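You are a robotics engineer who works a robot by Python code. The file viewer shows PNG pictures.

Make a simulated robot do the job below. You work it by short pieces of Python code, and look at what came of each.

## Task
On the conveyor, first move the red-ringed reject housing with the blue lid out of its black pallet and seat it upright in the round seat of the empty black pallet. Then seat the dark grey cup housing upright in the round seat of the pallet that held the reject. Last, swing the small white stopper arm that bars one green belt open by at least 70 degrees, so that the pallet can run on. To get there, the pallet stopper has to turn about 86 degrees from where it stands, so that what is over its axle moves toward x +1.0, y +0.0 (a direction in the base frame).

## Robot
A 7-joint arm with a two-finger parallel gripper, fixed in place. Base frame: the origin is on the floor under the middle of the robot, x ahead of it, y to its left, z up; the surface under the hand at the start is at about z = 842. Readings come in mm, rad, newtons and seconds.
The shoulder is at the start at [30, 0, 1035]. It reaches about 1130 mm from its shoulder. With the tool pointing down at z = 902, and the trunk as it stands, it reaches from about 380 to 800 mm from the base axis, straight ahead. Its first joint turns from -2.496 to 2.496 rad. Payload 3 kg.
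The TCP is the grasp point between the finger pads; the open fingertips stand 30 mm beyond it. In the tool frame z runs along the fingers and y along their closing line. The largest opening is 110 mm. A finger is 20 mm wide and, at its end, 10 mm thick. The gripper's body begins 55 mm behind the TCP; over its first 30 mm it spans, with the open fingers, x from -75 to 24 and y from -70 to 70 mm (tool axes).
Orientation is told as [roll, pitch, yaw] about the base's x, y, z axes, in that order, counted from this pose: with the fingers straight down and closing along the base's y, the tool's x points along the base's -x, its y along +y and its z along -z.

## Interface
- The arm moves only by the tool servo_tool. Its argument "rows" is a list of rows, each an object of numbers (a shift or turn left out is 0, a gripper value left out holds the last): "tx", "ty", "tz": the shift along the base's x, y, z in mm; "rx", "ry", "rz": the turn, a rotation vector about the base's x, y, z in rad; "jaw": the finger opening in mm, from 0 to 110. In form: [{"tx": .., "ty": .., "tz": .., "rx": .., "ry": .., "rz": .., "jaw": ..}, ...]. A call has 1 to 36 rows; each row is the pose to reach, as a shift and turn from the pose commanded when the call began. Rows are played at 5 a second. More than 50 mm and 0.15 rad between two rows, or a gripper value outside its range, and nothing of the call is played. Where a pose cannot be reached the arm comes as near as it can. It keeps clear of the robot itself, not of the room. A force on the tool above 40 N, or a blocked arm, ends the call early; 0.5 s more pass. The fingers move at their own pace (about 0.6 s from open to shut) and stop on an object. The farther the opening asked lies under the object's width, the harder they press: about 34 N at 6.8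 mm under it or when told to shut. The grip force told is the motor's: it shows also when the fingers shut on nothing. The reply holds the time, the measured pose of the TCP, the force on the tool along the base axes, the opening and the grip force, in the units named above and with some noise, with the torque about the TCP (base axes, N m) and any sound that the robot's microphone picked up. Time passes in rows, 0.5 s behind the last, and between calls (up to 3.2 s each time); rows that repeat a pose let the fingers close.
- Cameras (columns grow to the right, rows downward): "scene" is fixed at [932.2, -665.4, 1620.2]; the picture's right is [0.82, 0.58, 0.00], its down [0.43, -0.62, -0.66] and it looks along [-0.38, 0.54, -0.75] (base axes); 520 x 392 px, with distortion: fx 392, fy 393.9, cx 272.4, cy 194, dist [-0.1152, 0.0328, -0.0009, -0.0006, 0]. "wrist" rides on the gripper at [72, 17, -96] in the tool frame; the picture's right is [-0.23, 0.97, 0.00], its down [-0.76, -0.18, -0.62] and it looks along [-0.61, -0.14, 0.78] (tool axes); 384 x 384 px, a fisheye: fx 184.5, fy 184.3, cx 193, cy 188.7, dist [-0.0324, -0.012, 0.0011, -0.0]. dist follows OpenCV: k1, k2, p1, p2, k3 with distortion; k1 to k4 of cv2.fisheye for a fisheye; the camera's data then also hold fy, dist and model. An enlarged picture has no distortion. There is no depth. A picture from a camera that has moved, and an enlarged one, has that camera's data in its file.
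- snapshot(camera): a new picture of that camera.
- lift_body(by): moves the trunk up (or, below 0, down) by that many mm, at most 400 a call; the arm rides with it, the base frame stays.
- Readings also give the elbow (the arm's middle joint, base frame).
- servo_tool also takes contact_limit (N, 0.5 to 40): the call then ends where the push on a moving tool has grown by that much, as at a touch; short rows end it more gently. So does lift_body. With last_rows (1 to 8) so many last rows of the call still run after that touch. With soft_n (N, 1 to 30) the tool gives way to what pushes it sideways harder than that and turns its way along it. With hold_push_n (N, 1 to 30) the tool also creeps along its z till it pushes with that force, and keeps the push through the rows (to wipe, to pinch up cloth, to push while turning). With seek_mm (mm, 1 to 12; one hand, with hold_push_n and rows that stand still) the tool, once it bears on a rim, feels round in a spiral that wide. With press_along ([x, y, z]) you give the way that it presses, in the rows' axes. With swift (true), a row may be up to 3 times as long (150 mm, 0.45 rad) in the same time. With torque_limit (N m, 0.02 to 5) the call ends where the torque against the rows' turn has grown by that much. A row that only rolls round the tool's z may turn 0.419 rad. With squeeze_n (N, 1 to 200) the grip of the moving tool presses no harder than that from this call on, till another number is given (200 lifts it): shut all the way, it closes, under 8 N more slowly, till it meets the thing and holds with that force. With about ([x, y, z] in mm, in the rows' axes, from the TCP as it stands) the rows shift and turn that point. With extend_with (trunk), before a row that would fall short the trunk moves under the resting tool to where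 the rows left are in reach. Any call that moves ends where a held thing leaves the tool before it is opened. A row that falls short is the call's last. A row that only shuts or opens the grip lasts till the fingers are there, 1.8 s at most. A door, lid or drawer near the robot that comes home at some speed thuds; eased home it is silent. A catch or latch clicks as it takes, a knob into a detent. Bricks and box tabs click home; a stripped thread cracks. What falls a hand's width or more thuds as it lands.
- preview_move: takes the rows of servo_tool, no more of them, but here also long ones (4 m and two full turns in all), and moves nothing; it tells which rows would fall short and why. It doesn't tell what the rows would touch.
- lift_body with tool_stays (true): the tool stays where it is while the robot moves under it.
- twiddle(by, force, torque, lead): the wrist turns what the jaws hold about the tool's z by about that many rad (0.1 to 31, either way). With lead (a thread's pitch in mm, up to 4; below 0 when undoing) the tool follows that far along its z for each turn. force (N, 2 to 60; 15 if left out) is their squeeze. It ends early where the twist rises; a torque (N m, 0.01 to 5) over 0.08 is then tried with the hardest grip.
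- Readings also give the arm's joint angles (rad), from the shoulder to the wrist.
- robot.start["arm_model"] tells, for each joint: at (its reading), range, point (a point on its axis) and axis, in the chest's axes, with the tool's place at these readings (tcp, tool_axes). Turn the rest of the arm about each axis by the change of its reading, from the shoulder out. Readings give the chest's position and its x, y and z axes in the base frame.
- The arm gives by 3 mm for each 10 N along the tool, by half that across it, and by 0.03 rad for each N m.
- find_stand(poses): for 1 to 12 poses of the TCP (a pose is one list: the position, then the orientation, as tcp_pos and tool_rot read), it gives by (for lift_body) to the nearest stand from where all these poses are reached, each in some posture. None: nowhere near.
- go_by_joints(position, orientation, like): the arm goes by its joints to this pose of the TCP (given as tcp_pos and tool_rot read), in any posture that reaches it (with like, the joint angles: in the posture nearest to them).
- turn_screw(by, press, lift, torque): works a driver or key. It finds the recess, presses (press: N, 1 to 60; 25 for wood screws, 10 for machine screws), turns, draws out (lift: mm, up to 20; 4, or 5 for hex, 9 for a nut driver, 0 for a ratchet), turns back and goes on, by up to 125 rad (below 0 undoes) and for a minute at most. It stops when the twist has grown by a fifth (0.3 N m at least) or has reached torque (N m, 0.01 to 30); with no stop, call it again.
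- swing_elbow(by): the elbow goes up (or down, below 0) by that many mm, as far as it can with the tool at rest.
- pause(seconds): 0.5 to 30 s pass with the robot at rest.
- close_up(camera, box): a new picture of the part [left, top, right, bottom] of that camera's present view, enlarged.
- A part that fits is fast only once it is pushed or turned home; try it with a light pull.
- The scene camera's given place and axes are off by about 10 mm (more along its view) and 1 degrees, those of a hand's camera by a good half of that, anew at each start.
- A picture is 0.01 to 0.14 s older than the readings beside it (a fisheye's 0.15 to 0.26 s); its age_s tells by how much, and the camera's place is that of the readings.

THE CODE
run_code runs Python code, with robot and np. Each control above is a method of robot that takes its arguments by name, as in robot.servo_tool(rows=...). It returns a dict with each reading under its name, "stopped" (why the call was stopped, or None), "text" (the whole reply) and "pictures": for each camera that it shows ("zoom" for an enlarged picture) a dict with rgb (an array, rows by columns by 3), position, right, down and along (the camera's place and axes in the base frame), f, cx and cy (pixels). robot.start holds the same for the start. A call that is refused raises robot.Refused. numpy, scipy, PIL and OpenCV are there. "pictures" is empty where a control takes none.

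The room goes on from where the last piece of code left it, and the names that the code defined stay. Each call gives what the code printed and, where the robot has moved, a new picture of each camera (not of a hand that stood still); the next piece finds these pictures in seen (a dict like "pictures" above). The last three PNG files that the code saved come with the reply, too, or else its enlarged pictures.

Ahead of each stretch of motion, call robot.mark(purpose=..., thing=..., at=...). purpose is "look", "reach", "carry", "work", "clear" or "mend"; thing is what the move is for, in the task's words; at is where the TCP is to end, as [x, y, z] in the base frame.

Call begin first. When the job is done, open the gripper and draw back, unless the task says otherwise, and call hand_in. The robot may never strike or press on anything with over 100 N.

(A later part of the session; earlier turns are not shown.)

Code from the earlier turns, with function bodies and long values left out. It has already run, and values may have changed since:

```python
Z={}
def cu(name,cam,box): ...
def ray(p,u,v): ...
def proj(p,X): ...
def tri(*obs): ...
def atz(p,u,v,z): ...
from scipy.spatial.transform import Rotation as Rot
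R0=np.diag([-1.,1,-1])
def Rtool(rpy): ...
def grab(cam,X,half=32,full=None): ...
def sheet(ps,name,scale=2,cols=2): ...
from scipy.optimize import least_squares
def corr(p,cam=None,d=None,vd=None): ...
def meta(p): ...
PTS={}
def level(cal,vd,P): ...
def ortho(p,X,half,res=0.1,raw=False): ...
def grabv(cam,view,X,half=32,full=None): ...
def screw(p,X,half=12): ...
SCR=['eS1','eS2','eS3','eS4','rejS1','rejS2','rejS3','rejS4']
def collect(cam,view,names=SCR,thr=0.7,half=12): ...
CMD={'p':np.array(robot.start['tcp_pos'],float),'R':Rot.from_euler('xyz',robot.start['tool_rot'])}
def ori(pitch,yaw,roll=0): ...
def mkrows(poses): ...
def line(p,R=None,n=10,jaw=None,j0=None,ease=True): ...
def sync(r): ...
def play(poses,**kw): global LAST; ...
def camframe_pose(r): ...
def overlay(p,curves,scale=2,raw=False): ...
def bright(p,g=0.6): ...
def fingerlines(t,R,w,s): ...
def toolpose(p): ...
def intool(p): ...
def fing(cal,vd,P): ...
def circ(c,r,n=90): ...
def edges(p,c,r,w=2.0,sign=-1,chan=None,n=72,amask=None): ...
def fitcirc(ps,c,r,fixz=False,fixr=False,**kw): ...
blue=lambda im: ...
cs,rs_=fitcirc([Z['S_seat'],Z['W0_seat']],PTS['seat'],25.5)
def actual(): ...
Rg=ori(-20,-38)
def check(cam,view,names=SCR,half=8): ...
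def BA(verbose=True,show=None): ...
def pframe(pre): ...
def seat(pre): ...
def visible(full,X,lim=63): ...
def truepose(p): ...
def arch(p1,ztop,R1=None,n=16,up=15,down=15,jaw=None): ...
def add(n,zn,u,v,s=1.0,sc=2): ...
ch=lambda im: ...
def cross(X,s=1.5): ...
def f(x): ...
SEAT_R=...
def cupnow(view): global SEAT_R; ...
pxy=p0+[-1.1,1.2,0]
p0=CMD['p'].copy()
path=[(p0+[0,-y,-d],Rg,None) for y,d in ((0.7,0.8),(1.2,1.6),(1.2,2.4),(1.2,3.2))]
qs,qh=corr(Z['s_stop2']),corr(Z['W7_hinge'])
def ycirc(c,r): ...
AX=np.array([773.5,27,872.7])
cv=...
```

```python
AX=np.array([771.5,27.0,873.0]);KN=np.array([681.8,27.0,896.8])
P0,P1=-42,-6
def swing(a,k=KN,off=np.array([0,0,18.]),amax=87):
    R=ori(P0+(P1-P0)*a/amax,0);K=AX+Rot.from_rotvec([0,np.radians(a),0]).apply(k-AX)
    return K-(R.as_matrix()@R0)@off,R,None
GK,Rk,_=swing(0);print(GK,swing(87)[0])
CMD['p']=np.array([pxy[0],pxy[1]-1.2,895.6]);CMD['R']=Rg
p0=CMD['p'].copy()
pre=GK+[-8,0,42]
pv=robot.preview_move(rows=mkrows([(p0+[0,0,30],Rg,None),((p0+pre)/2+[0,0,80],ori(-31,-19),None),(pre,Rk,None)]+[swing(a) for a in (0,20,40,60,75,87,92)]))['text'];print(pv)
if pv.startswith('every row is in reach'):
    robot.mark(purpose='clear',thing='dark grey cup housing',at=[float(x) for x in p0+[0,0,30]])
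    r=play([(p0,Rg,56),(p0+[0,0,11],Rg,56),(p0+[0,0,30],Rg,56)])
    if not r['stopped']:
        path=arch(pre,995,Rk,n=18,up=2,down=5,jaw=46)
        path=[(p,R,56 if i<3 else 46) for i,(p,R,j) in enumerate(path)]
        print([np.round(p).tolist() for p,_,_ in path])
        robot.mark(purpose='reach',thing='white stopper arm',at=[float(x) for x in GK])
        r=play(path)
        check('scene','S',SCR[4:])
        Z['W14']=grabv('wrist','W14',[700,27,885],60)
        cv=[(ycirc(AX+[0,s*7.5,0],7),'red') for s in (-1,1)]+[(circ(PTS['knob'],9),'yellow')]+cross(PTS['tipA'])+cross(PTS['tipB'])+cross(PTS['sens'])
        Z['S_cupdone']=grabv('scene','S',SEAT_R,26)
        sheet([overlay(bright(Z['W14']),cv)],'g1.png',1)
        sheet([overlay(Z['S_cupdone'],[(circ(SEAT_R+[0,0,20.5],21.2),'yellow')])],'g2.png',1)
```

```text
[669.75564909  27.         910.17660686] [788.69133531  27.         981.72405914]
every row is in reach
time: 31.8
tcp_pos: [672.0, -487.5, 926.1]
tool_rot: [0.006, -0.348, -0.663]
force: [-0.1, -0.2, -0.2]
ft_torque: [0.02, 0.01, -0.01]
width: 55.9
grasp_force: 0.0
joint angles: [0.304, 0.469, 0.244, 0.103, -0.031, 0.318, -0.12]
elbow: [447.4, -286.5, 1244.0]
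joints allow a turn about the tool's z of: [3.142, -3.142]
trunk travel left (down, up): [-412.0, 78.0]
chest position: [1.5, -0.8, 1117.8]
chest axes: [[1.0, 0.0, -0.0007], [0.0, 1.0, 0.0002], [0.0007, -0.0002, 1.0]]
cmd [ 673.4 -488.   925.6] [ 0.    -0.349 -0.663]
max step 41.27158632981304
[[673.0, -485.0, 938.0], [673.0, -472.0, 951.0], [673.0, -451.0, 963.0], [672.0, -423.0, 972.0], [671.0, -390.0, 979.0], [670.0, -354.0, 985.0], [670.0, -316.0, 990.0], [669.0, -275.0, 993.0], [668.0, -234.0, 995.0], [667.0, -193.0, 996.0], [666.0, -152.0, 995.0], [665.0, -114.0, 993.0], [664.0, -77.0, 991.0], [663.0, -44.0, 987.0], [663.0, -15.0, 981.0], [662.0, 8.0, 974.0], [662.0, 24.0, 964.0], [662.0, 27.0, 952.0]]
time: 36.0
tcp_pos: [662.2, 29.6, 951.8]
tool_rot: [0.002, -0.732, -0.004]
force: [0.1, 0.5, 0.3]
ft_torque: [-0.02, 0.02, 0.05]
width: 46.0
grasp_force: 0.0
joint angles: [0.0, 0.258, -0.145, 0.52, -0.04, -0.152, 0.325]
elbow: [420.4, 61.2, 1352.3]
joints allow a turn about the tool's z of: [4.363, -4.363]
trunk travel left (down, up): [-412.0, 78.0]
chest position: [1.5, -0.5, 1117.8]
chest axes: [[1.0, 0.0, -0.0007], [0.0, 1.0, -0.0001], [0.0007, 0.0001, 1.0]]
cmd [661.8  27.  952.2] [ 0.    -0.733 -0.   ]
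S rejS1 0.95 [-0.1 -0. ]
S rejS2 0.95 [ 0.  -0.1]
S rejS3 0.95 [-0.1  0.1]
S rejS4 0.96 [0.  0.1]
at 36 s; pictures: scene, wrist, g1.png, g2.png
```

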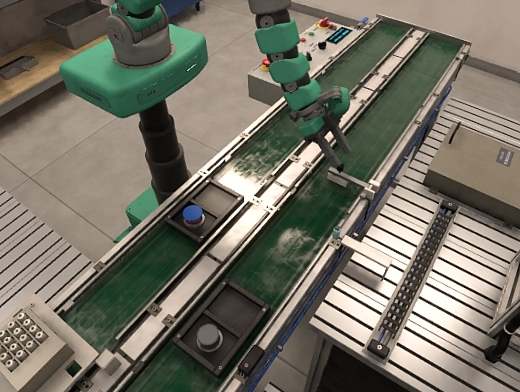

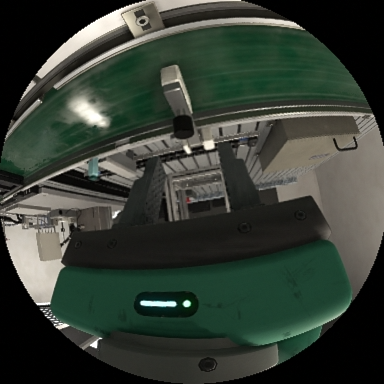

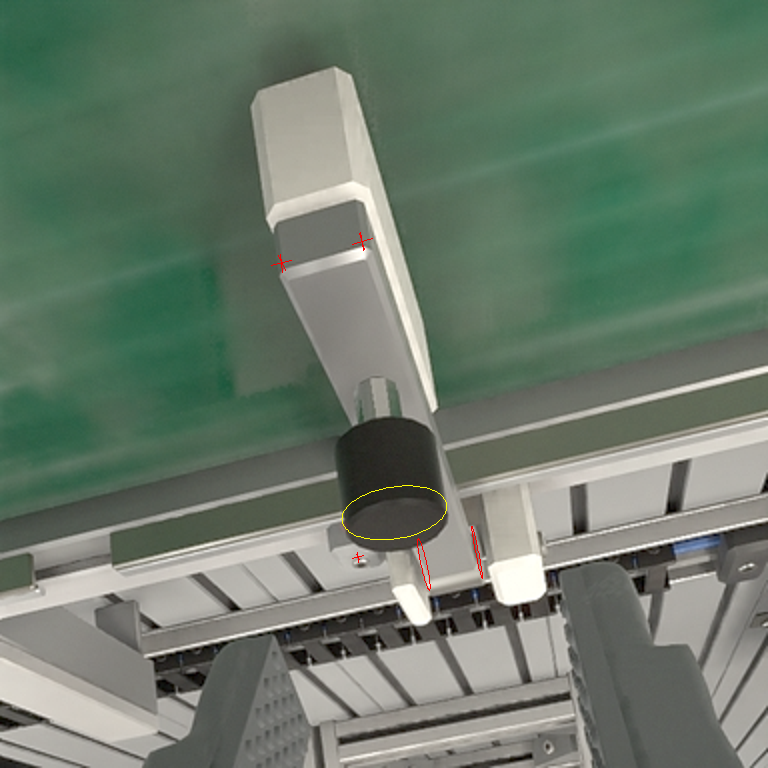

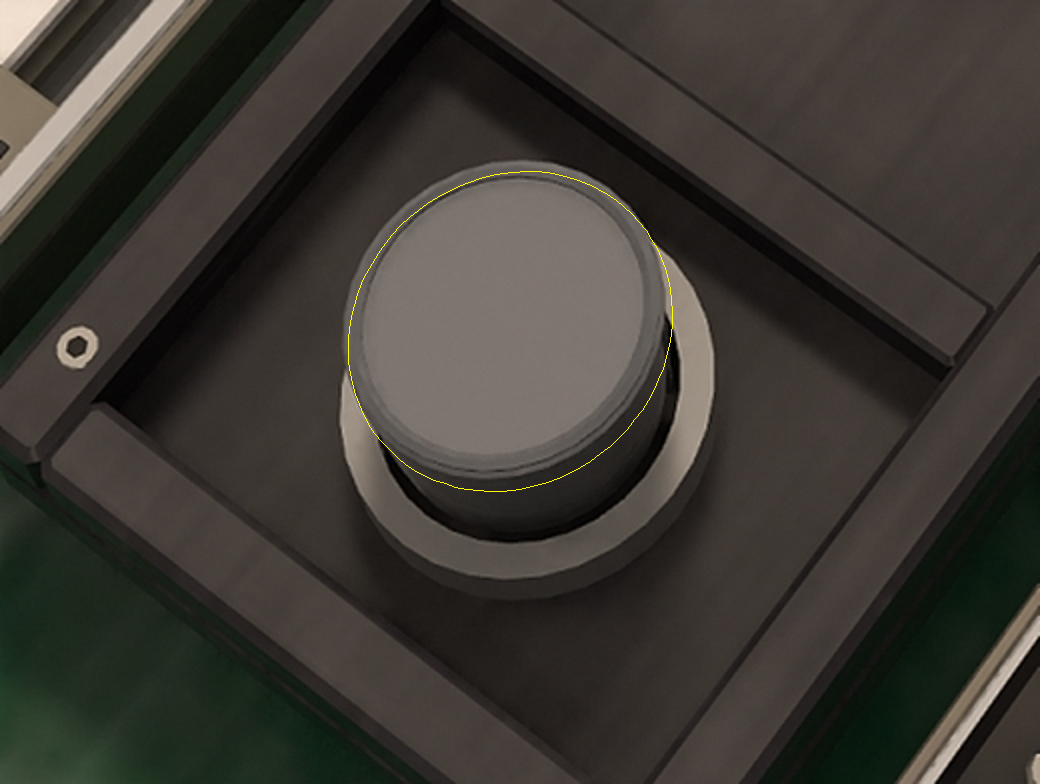

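```python
for n,uv in (('tipA',(285,279)),('tipB',(365,257)),('knob',(395,524)),('sens',(360,564))):add(n,'W14',*uv)
BA(show=['knob','tipA','tipB','sens'])
t,R=truepose(Z['W14']);err=t-CMD['p'];print(t,err)
KN=np.array([PTS['knob'][0],PTS['knob'][1],PTS['knob'][2]-7.3]);AX=KN+[89.7,0,-23.8];print(KN,AX)
BIAS=np.array([0.0,1.5,0.3])
def swing(a,off=np.array([0,0,18.]),amax=87):
    R=ori(P0+(P1-P0)*a/amax,0);K=AX+Rot.from_rotvec([0,np.radians(a),0]).apply(KN-AX)
    return K-(R.as_matrix()@R0)@off-BIAS,R,None
r=play(line(swing(0)[0],Rk,5,jaw=40))
Z['W15']=grabv('wrist','W15',[672,27,888],55)
t,R=truepose(Z['W15']);print(t,R.T@(KN-t))
cv=[(circ(PTS['knob'],9),'yellow')]+cross(PTS['tipA'])+cross(PTS['tipB'])+cross(PTS['sens'])
sheet([overlay(bright(Z['W15']),cv+[(np.array([t+R@[0,-20,18],t+R@[0,20,18]]),'cyan'),(np.array([t+R@[-10,0,18],t+R@[10,0,18]]),'cyan')])],'g3.png',1)
sheet([bright(grabv('scene','S',[700,27,895],32))],'g4.png',2)
```

```text
cost 33.1 n 106
scene [ 6.   8.1 14.8] [0.0022 0.0139 0.0064]
wrist [ 2.2  2.3 -2.3] [-0.0022 -0.0025  0.0046]
W0 [-0.03  0.3   0.08] [-0.0011 -0.      0.0004]
W1 [ 0.39 -0.47  0.27] [-0.0002  0.0002 -0.0003]
W10 [ 0.02 -0.77 -0.28] [ 0.0004  0.0004 -0.0007]
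W11 [-0.68  2.09 -0.39] [-0.001  -0.0011  0.0007]
W12 [ 0.09 -0.51  0.72] [ 0.     -0.0002  0.0005]
W13 [ 0.2 -0.4  0.2] [0.0003 0.0004 0.0002]
W14 [-0.19 -0.79 -0.6 ] [ 0.0006 -0.0002 -0.0001]
W2 [ 1.04 -0.67  0.77] [ 0.0007  0.001  -0.0003]
W3 [-0.51 -0.36 -0.3 ] [ 0.0006 -0.0002 -0.0006]
W4 [-0.33  0.35  0.59] [-0.0002 -0.0006  0.0007]
W5 [ 0.45  1.31 -1.6 ] [-0.0003  0.0002  0.0002]
W7 [-0.28  0.09 -0.09] [ 0.0001 -0.0002 -0.0003]
knob [682.1  26.9 904.6] [0.7 0.5 0.6] [('W0', 1.7), ('S', 0.9), ('W7', 0.5), ('W14', 0.5)]
tipA [653.8  20.8 877.5] [0.6 0.5 0.7] [('S', 0.8), ('W7', 0.4), ('W14', 0.4)]
tipB [653.8  33.  877.7] [0.6 0.5 0.7] [('S', 0.4), ('W7', 0.1), ('W14', 0.3)]
sens [765.4   2.7 870.1] [0.8 0.6 0.7] [('S', 0.1), ('W7', 0.1), ('W14', 0.3)]
[661.84302147  28.74095564 951.19646481] [ 0.08737238  1.74095564 -0.98014205]
[682.07710083  26.93121162 897.33368764] [771.77710083  26.93121162 873.53368764]
time: 37.4
tcp_pos: [669.4, 25.3, 912.6]
tool_rot: [0.002, -0.732, -0.004]
force: [0.4, 0.5, 0.4]
ft_torque: [-0.01, -0.03, -0.01]
width: 39.9
grasp_force: 0.0
joint angles: [0.028, 0.293, -0.164, 0.508, -0.007, -0.168, 0.316]
elbow: [438.5, 56.6, 1313.3]
joints allow a turn about the tool's z of: [4.189, -4.189]
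trunk travel left (down, up): [-412.0, 78.0]
chest position: [1.5, -0.6, 1117.8]
chest axes: [[1.0, 0.0, -0.0007], [0.0, 1.0, 0.0], [0.0007, 0.0, 1.0]]
cmd [670.   25.4 910.4] [-0.    -0.733  0.   ]
[671.57718847  26.38315673 912.12728743] [ 2.11582077  0.53850444 18.01755904]
at 37 s; pictures: scene, wrist, g3.png, g4.png
```

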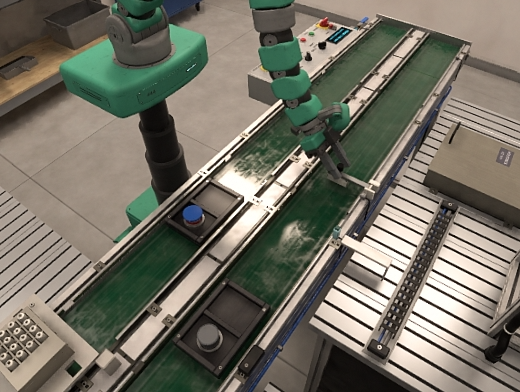

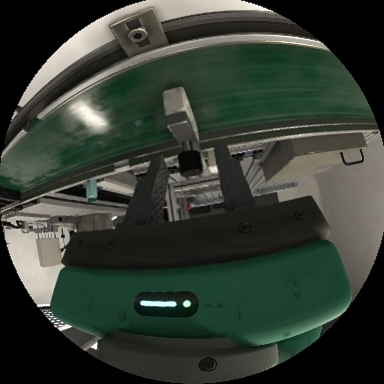

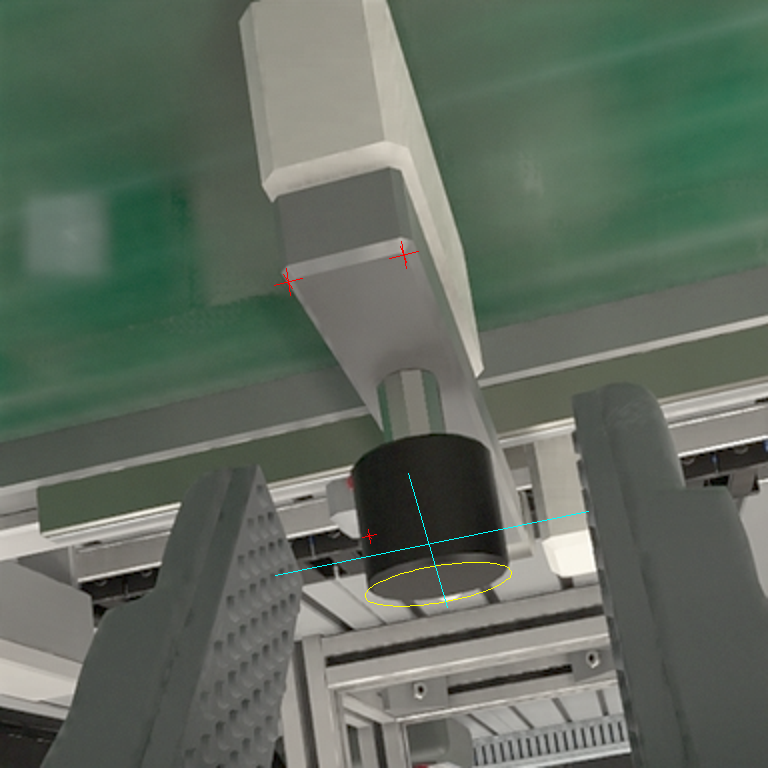

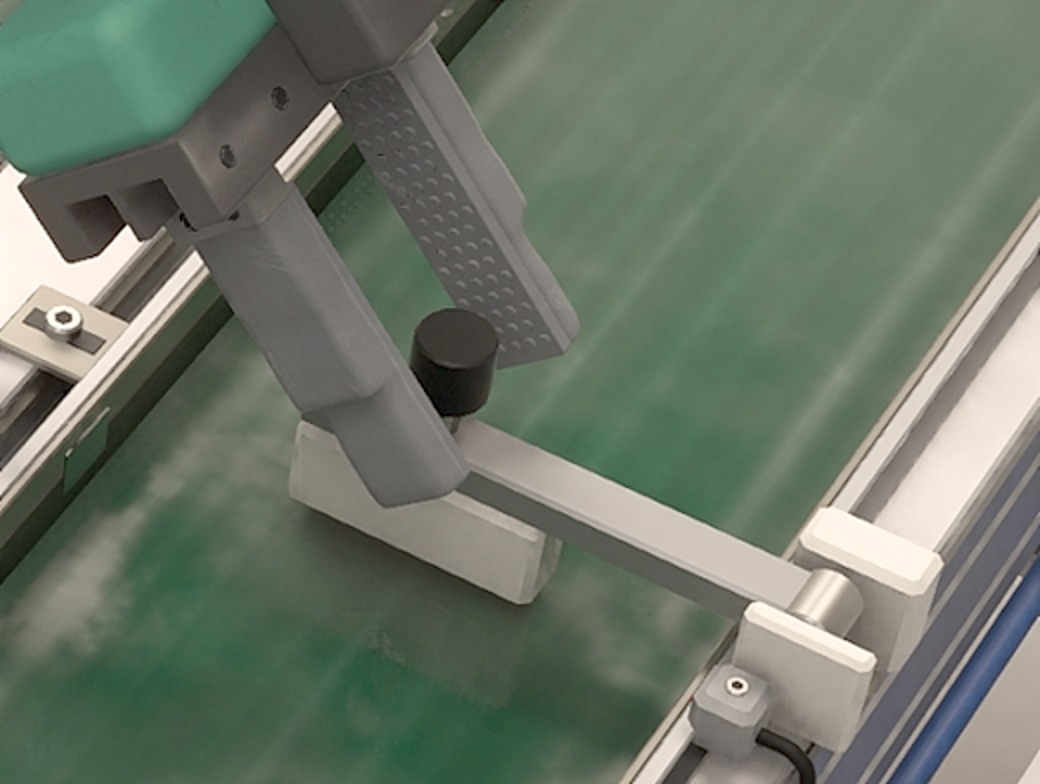

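```python
r=play([(CMD['p'],Rk,0)],squeeze_n=18)
if not r['stopped'] and 13<r['width']<20:
    robot.mark(purpose='work',thing='white stopper arm',at=[float(x) for x in swing(87)[0]])
    r=play([swing(a) for a in np.arange(3,46,3)],contact_limit=18)
def rot(X,a):return AX+Rot.from_rotvec([0,np.radians(a),0]).apply(np.array(X)-AX)
def armcv(a,col='red'):
    A,B=PTS['tipA'],PTS['tipB'];o=np.array([[766,A[1],A[2]],A,B,[766,B[1],B[2]]])
    return [(rot(o,a),col),(rot(circ(PTS['knob'],9),a),'yellow')]
Z['W16']=grabv('wrist','W16',rot([672,27,888],45),55);Z['S16']=grabv('scene','S',[735,27,930],36)
sheet([overlay(bright(Z['W16']),armcv(45))],'h1.png',1);sheet([overlay(bright(Z['S16']),armcv(45))],'h2.png',1)
```

```text
time: 39.0
tcp_pos: [670.4, 28.5, 912.2]
tool_rot: [0.003, -0.727, -0.002]
force: [-0.8, 5.3, -0.2]
mean force: [-0.19, 1.85, 0.14]
ft_torque: [0.04, 0.07, 0.05]
width: 17.5
grasp_force: 15.6
joint angles: [0.026, 0.293, -0.162, 0.506, -0.012, -0.166, 0.316]
elbow: [437.9, 58.8, 1315.2]
joints allow a turn about the tool's z of: [4.189, -4.189]
trunk travel left (down, up): [-412.0, 78.0]
chest position: [1.4, -0.4, 1117.8]
chest axes: [[1.0, 0.0, -0.0006], [0.0, 1.0, -0.0002], [0.0006, 0.0002, 1.0]]
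cmd [670.   25.4 910.4] [ 0.    -0.733  0.   ]
time: 42.7
tcp_pos: [716.8, 27.9, 970.2]
tool_rot: [0.004, -0.4, 0.004]
force: [-3.4, 2.9, 2.0]
ft_torque: [-0.02, 0.14, -0.02]
width: 17.5
grasp_force: 15.7
joint angles: [-0.115, 0.3, 0.072, 0.367, -0.213, 0.126, 0.164]
elbow: [463.4, 11.6, 1365.7]
joints allow a turn about the tool's z of: [3.142, -3.316]
trunk travel left (down, up): [-412.0, 78.0]
chest position: [-0.6, -0.5, 1116.8]
chest axes: [[1.0, 0.0, -0.0002], [0.0, 1.0, -0.0001], [0.0002, 0.0001, 1.0]]
cmd [718.   25.4 970. ] [ 0.    -0.408  0.   ]
at 43 s; pictures: scene, wrist, h1.png, h2.png
```

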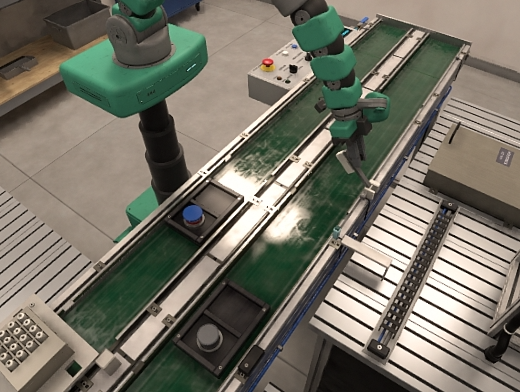

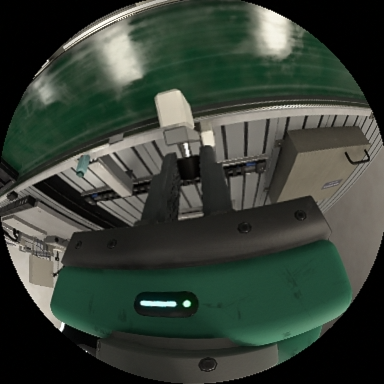

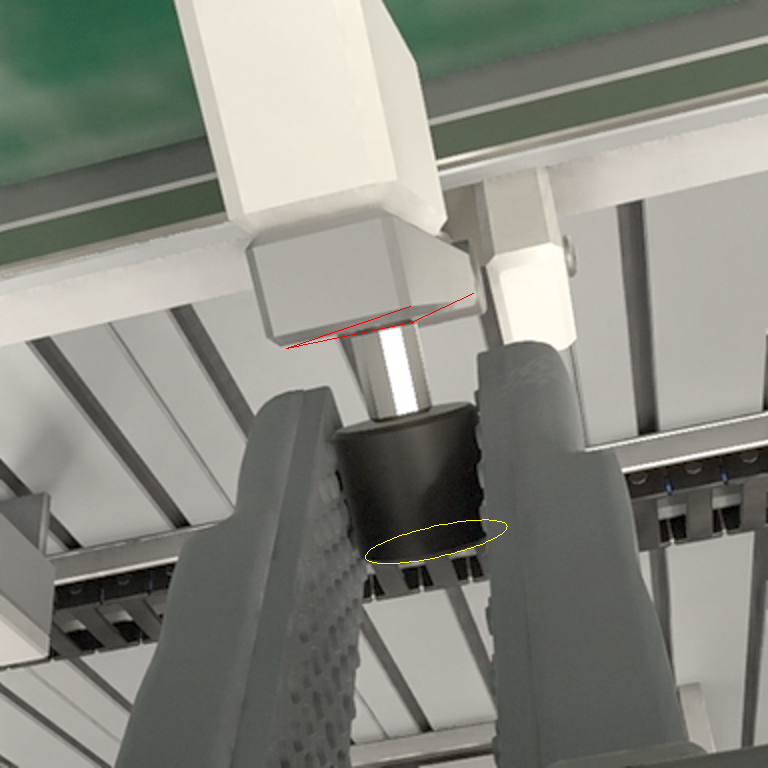

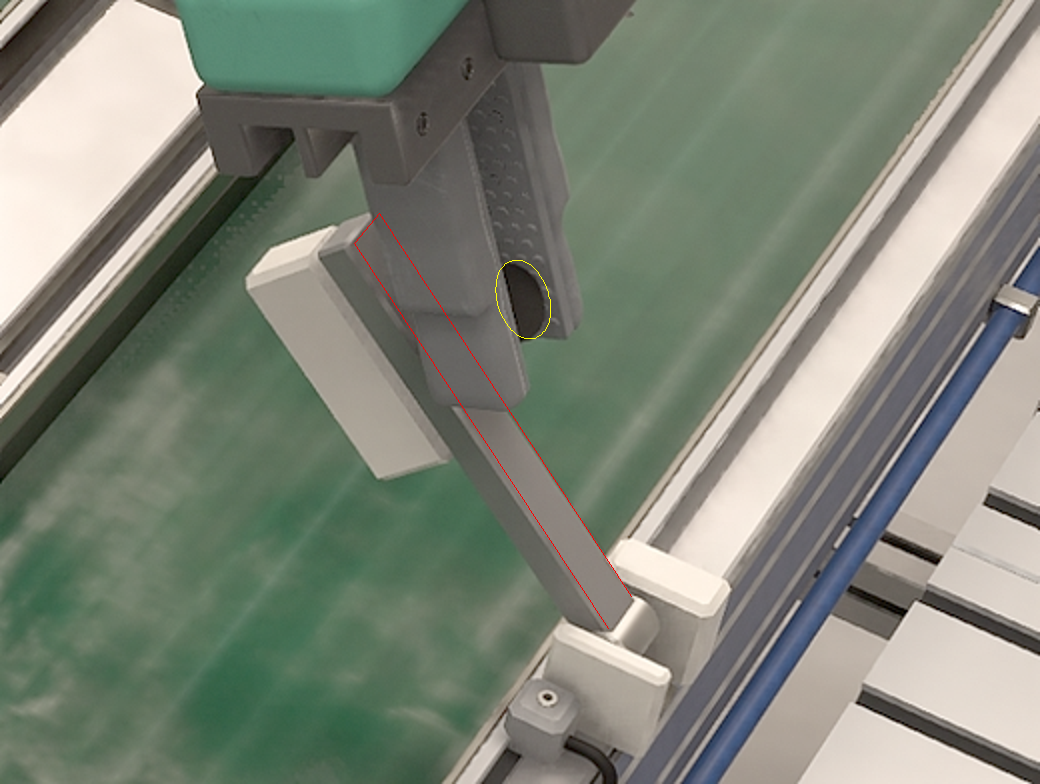

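```python
BIAS=np.array([0.0,0.7,0.0])
r=play([swing(a) for a in (48,51,54,57,60,63,66,69,72,75,78,81,83.5,85.5,87)],contact_limit=12)
Z['S17']=grabv('scene','S',[770,27,940],36)
sheet([overlay(bright(Z['S17']),armcv(86))],'h3.png',1)
```

```text
time: 46.2
tcp_pos: [787.9, 27.5, 982.4]
tool_rot: [0.001, -0.1, -0.001]
force: [-1.0, 0.0, -1.3]
ft_torque: [0.01, 0.1, 0.02]
width: 17.5
grasp_force: 15.7
joint angles: [-0.206, 0.438, 0.117, 0.094, -0.056, 0.447, -0.012]
elbow: [537.2, 31.6, 1298.2]
joints allow a turn about the tool's z of: [3.142, -3.142]
trunk travel left (down, up): [-412.0, 78.0]
chest position: [1.2, -0.1, 1118.1]
chest axes: [[1.0, 0.0, -0.0008], [0.0, 1.0, 0.0], [0.0008, 0.0, 1.0]]
cmd [789.   26.2 982.3] [ 0.    -0.105  0.   ]
at 46 s; pictures: scene, wrist, h3.png
```

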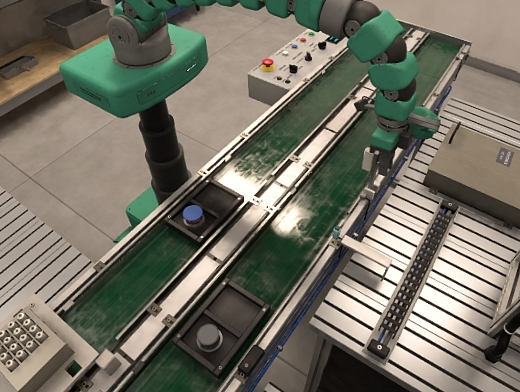

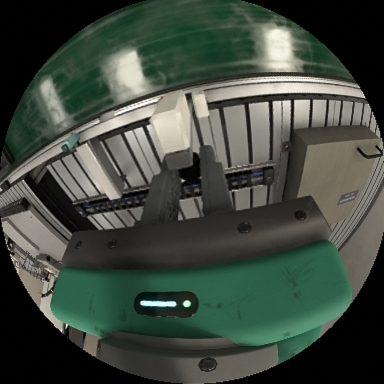

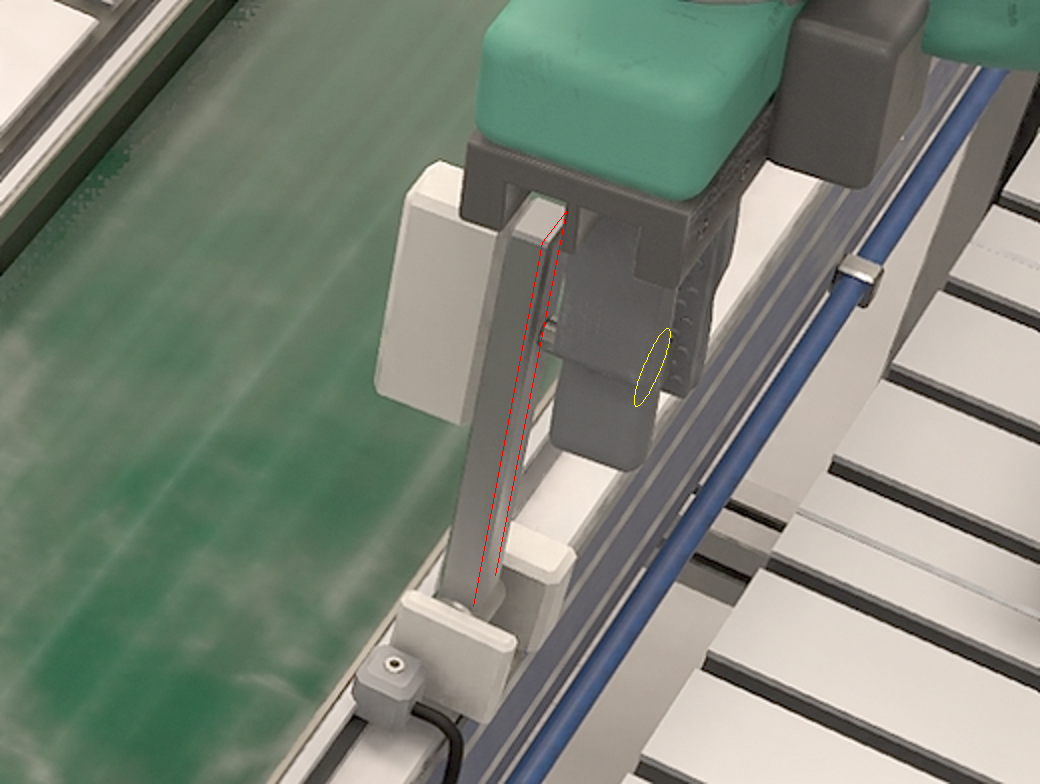

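```python
p0=CMD['p'].copy();Re=CMD['R']
path=[(p0,Re,50),(p0+[0,0,12],Re,60),(p0+[0,0,35],ori(-7.5,0),60),(p0+[-2,0,62],ori(-9,0),60),(p0+[-10,0,90],ori(-9,0),60),(p0+[-28,0,115],ori(-9,0),60),(p0+[-52,0,135],ori(-9,0),60),(p0+[-72,0,148],ori(-9,0),60),(p0+[-82,0,153],ori(-9,0),60)]
pv=robot.preview_move(rows=mkrows(path))['text'];print(pv)
if pv.startswith('every row is in reach'):
    robot.mark(purpose='clear',thing='white stopper arm',at=[float(x) for x in path[-1][0]])
    r=play(path)
    Z['S18']=grabv('scene','S',[770,27,940],36)
    sheet([overlay(bright(Z['S18']),armcv(86))],'h4.png',1)
```

```text
every row is in reach
time: 48.7
tcp_pos: [707.2, 25.1, 1136.7]
tool_rot: [0.001, -0.162, -0.001]
force: [-0.5, -0.2, -0.1]
ft_torque: [0.0, 0.0, -0.01]
width: 59.8
grasp_force: 0.1
joint angles: [-0.175, 0.269, 0.099, 0.236, -0.148, 0.408, 0.058]
elbow: [442.7, 14.8, 1455.6]
joints allow a turn about the tool's z of: [2.967, -2.967]
trunk travel left (down, up): [-412.0, 78.0]
chest position: [1.3, -0.1, 1118.1]
chest axes: [[1.0, 0.0, -0.0009], [0.0, 1.0, 0.0], [0.0009, 0.0, 1.0]]
cmd [ 707.    26.2 1135.3] [ 0.    -0.157  0.   ]
at 49 s; pictures: scene, wrist, h4.png
```

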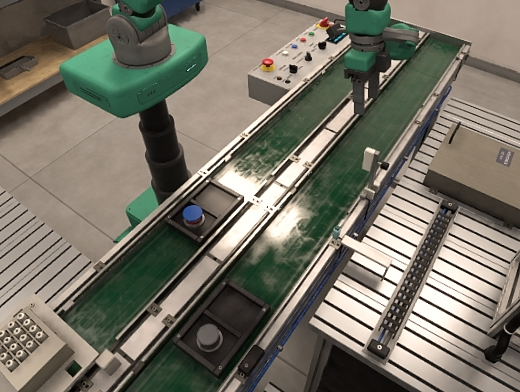

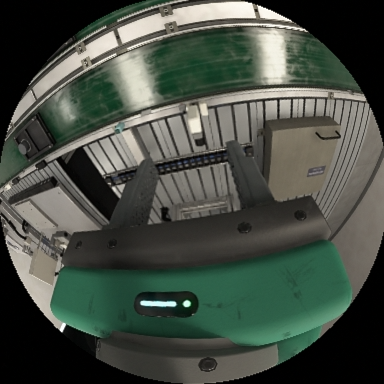

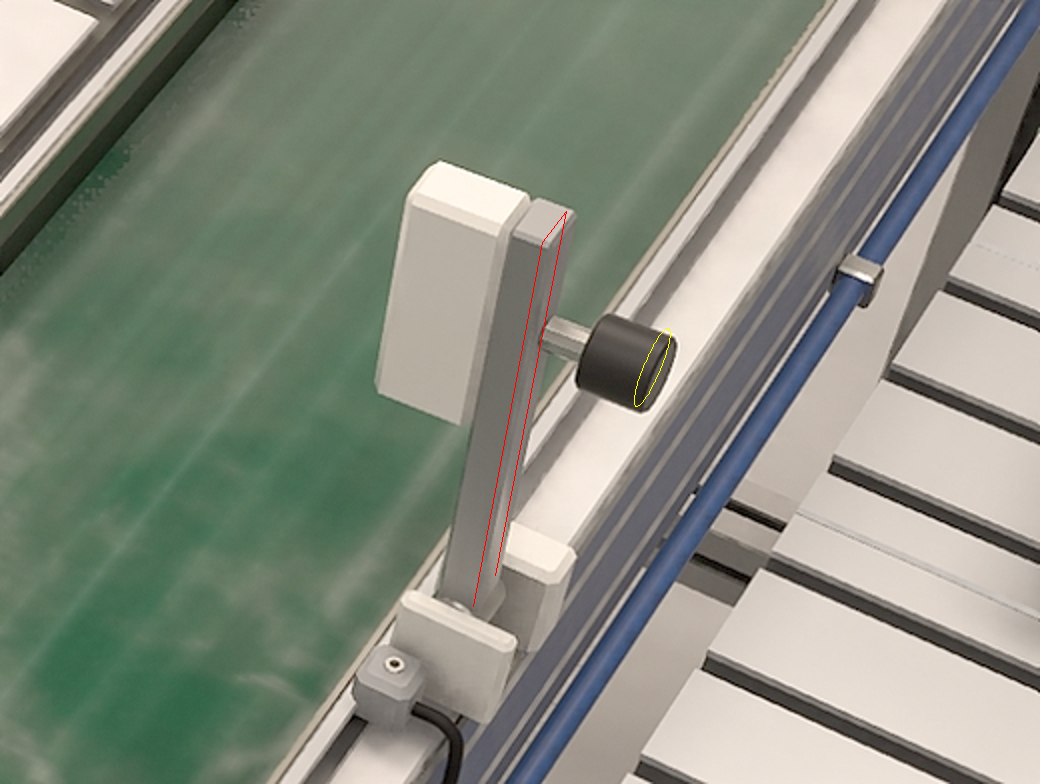

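```python
SEAT_E,SEAT_R=seat('eS'),seat('rejS')
check('scene','S')
collect('wrist','W19',SCR[4:],thr=0.6,half=10);BA(False);SEAT_E,SEAT_R=seat('eS'),seat('rejS')
a=grabv('scene','S',SEAT_R,26);b=grabv('scene','S',SEAT_E,26);w=grabv('wrist','W19',SEAT_R+[0,0,10],14)
c1,r1=fitcirc([a],SEAT_R+[-1.2,0.5,21],21.2,fixz=True,w=0.9,chan=ch,amask=lambda t:np.cos(t-2.6)>0)
c2,r2=fitcirc([b],SEAT_E+[1,-1,24.8],23.2,fixz=True,w=1.5,chan=lambda im:im[...,2])
print('cup-seat',c1-SEAT_R,'reject-seat',c2-SEAT_E)
cvc=[(circ(c1,r1),'yellow'),(circ(SEAT_R,rs_),'lime')]
sheet([overlay(bright(a),cvc)],'k1.png',1);sheet([overlay(bright(w),cvc)],'k2.png',1);sheet([overlay(bright(b),[(circ(c2,r2),'yellow')])],'k3.png',1)
```

```text
S eS1 0.86 [ 0.1 -0.2]
S eS2 0.96 [ 0.1 -0. ]
S eS3 0.94 [ 0.1 -0.1]
S eS4 0.95 [0.  0.2]
S rejS1 0.95 [-0.1 -0. ]
S rejS2 0.94 [ 0.1 -0.1]
S rejS3 0.94 [-0.1  0.1]
S rejS4 0.95 [0.  0.1]
W19 rejS1 79.2 313.1 0.66 True [ 622.7   43.2 1219.5]
W19 rejS2 151.7 312.2 0.81 True [ 622.7   43.2 1219.5]
W19 rejS3 140.1 334.8 0.5 False [ 622.7   43.2 1219.5]
W19 rejS4 257.8 222.4 0.84 True [ 622.7   43.2 1219.5]
circle [ 679.52 -493.39  879.75] dia 42.2 med 0.042 36
circle [ 462.1  -291.49  883.44] dia 46.29 med 0.045 72
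cup-seat [-1.70834471  0.66017583 21.        ] reject-seat [ 0.67481659 -0.96546228 24.8       ]
at 49 s; pictures: k1.png, k2.png, k3.png
```

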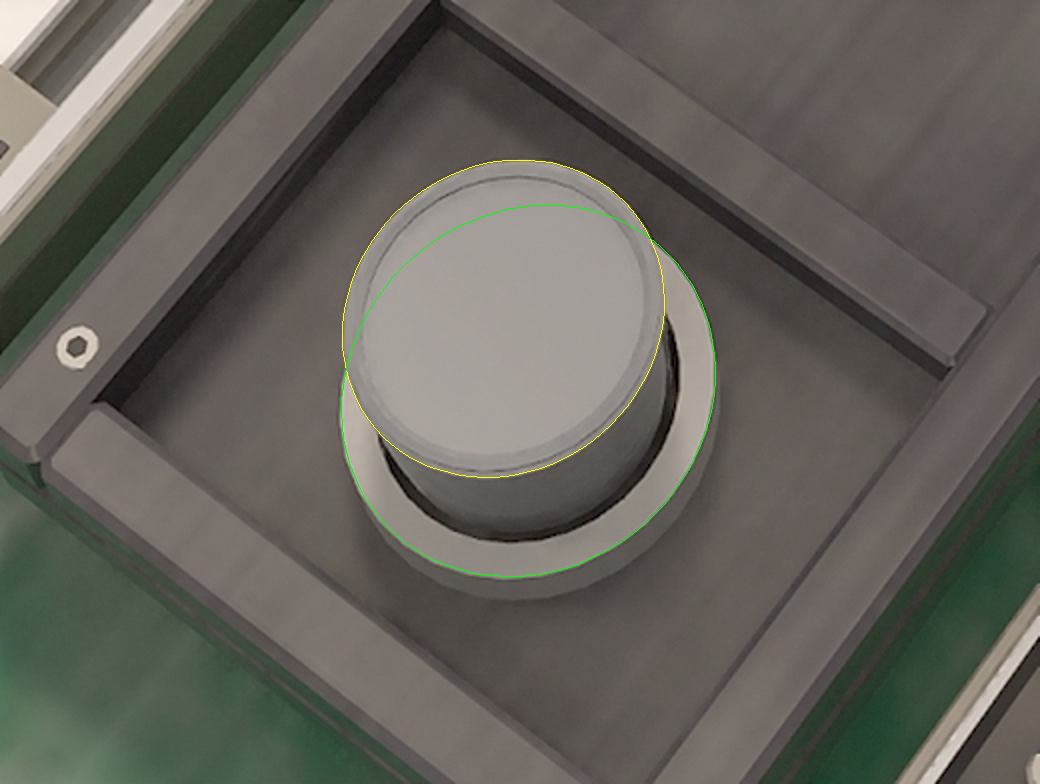

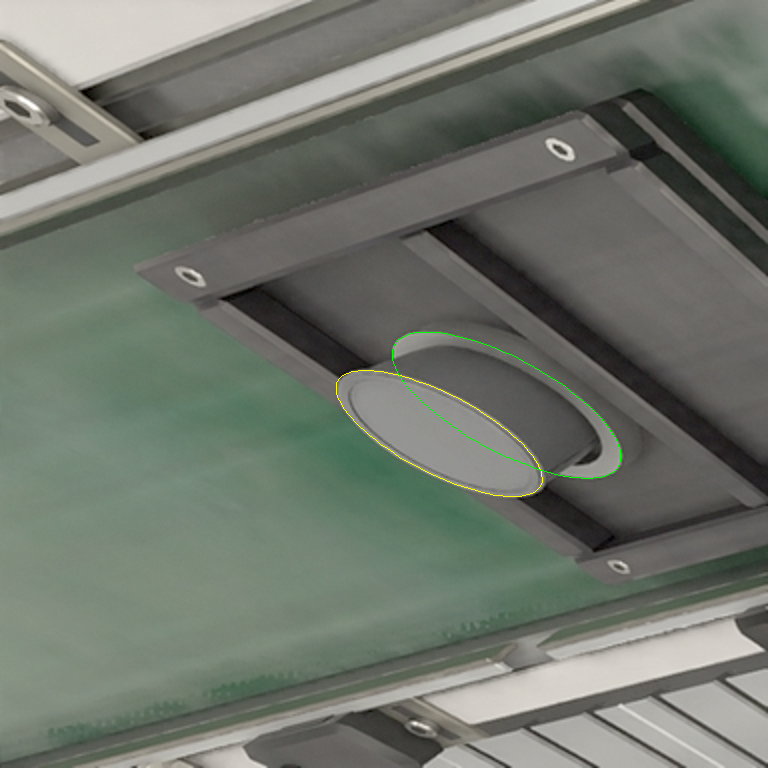

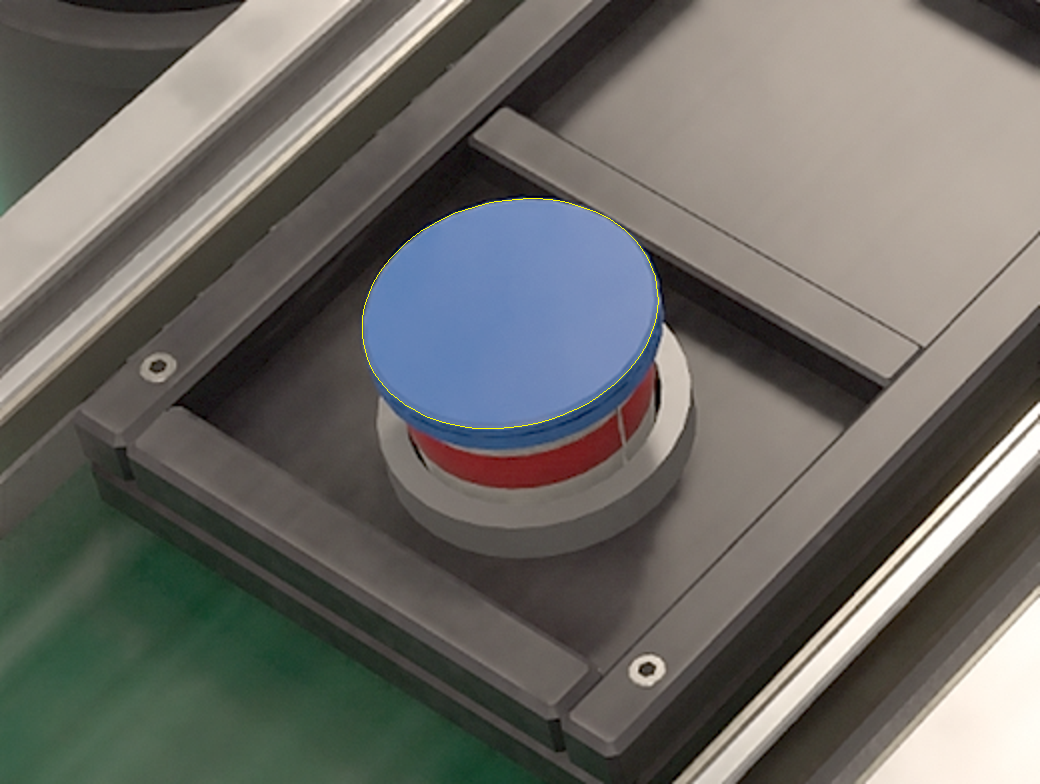

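```python
rays=[ray(corr(p),u,v) for p in (a,w) for u,v in edges(p,c1,r1,w=1.0,chan=ch)]
O=np.array([o for o,d in rays]);D=np.array([d for o,d in rays])
def f(x):
    n=np.array([x[4],x[5],1]);P=O+D*(((x[:3]-O)@n)/(D@n))[:,None];return np.linalg.norm(P-x[:3],axis=1)-x[3]
s=least_squares(f,np.r_[c1,r1,0,0],loss='soft_l1',f_scale=0.1);print(np.round(s.x[:3]-SEAT_R,2),s.x[3],np.degrees(s.x[4:]),np.median(abs(s.fun)),len(O))
```

```text
[-1.69  0.69 20.9 ] 21.189869763611213 [-0.15588183  0.93869465] 0.09307336161677604 136
at 49 s; pictures: none, as the robot has not moved
```

Request:
hand_in()

```text
Handed in.
```

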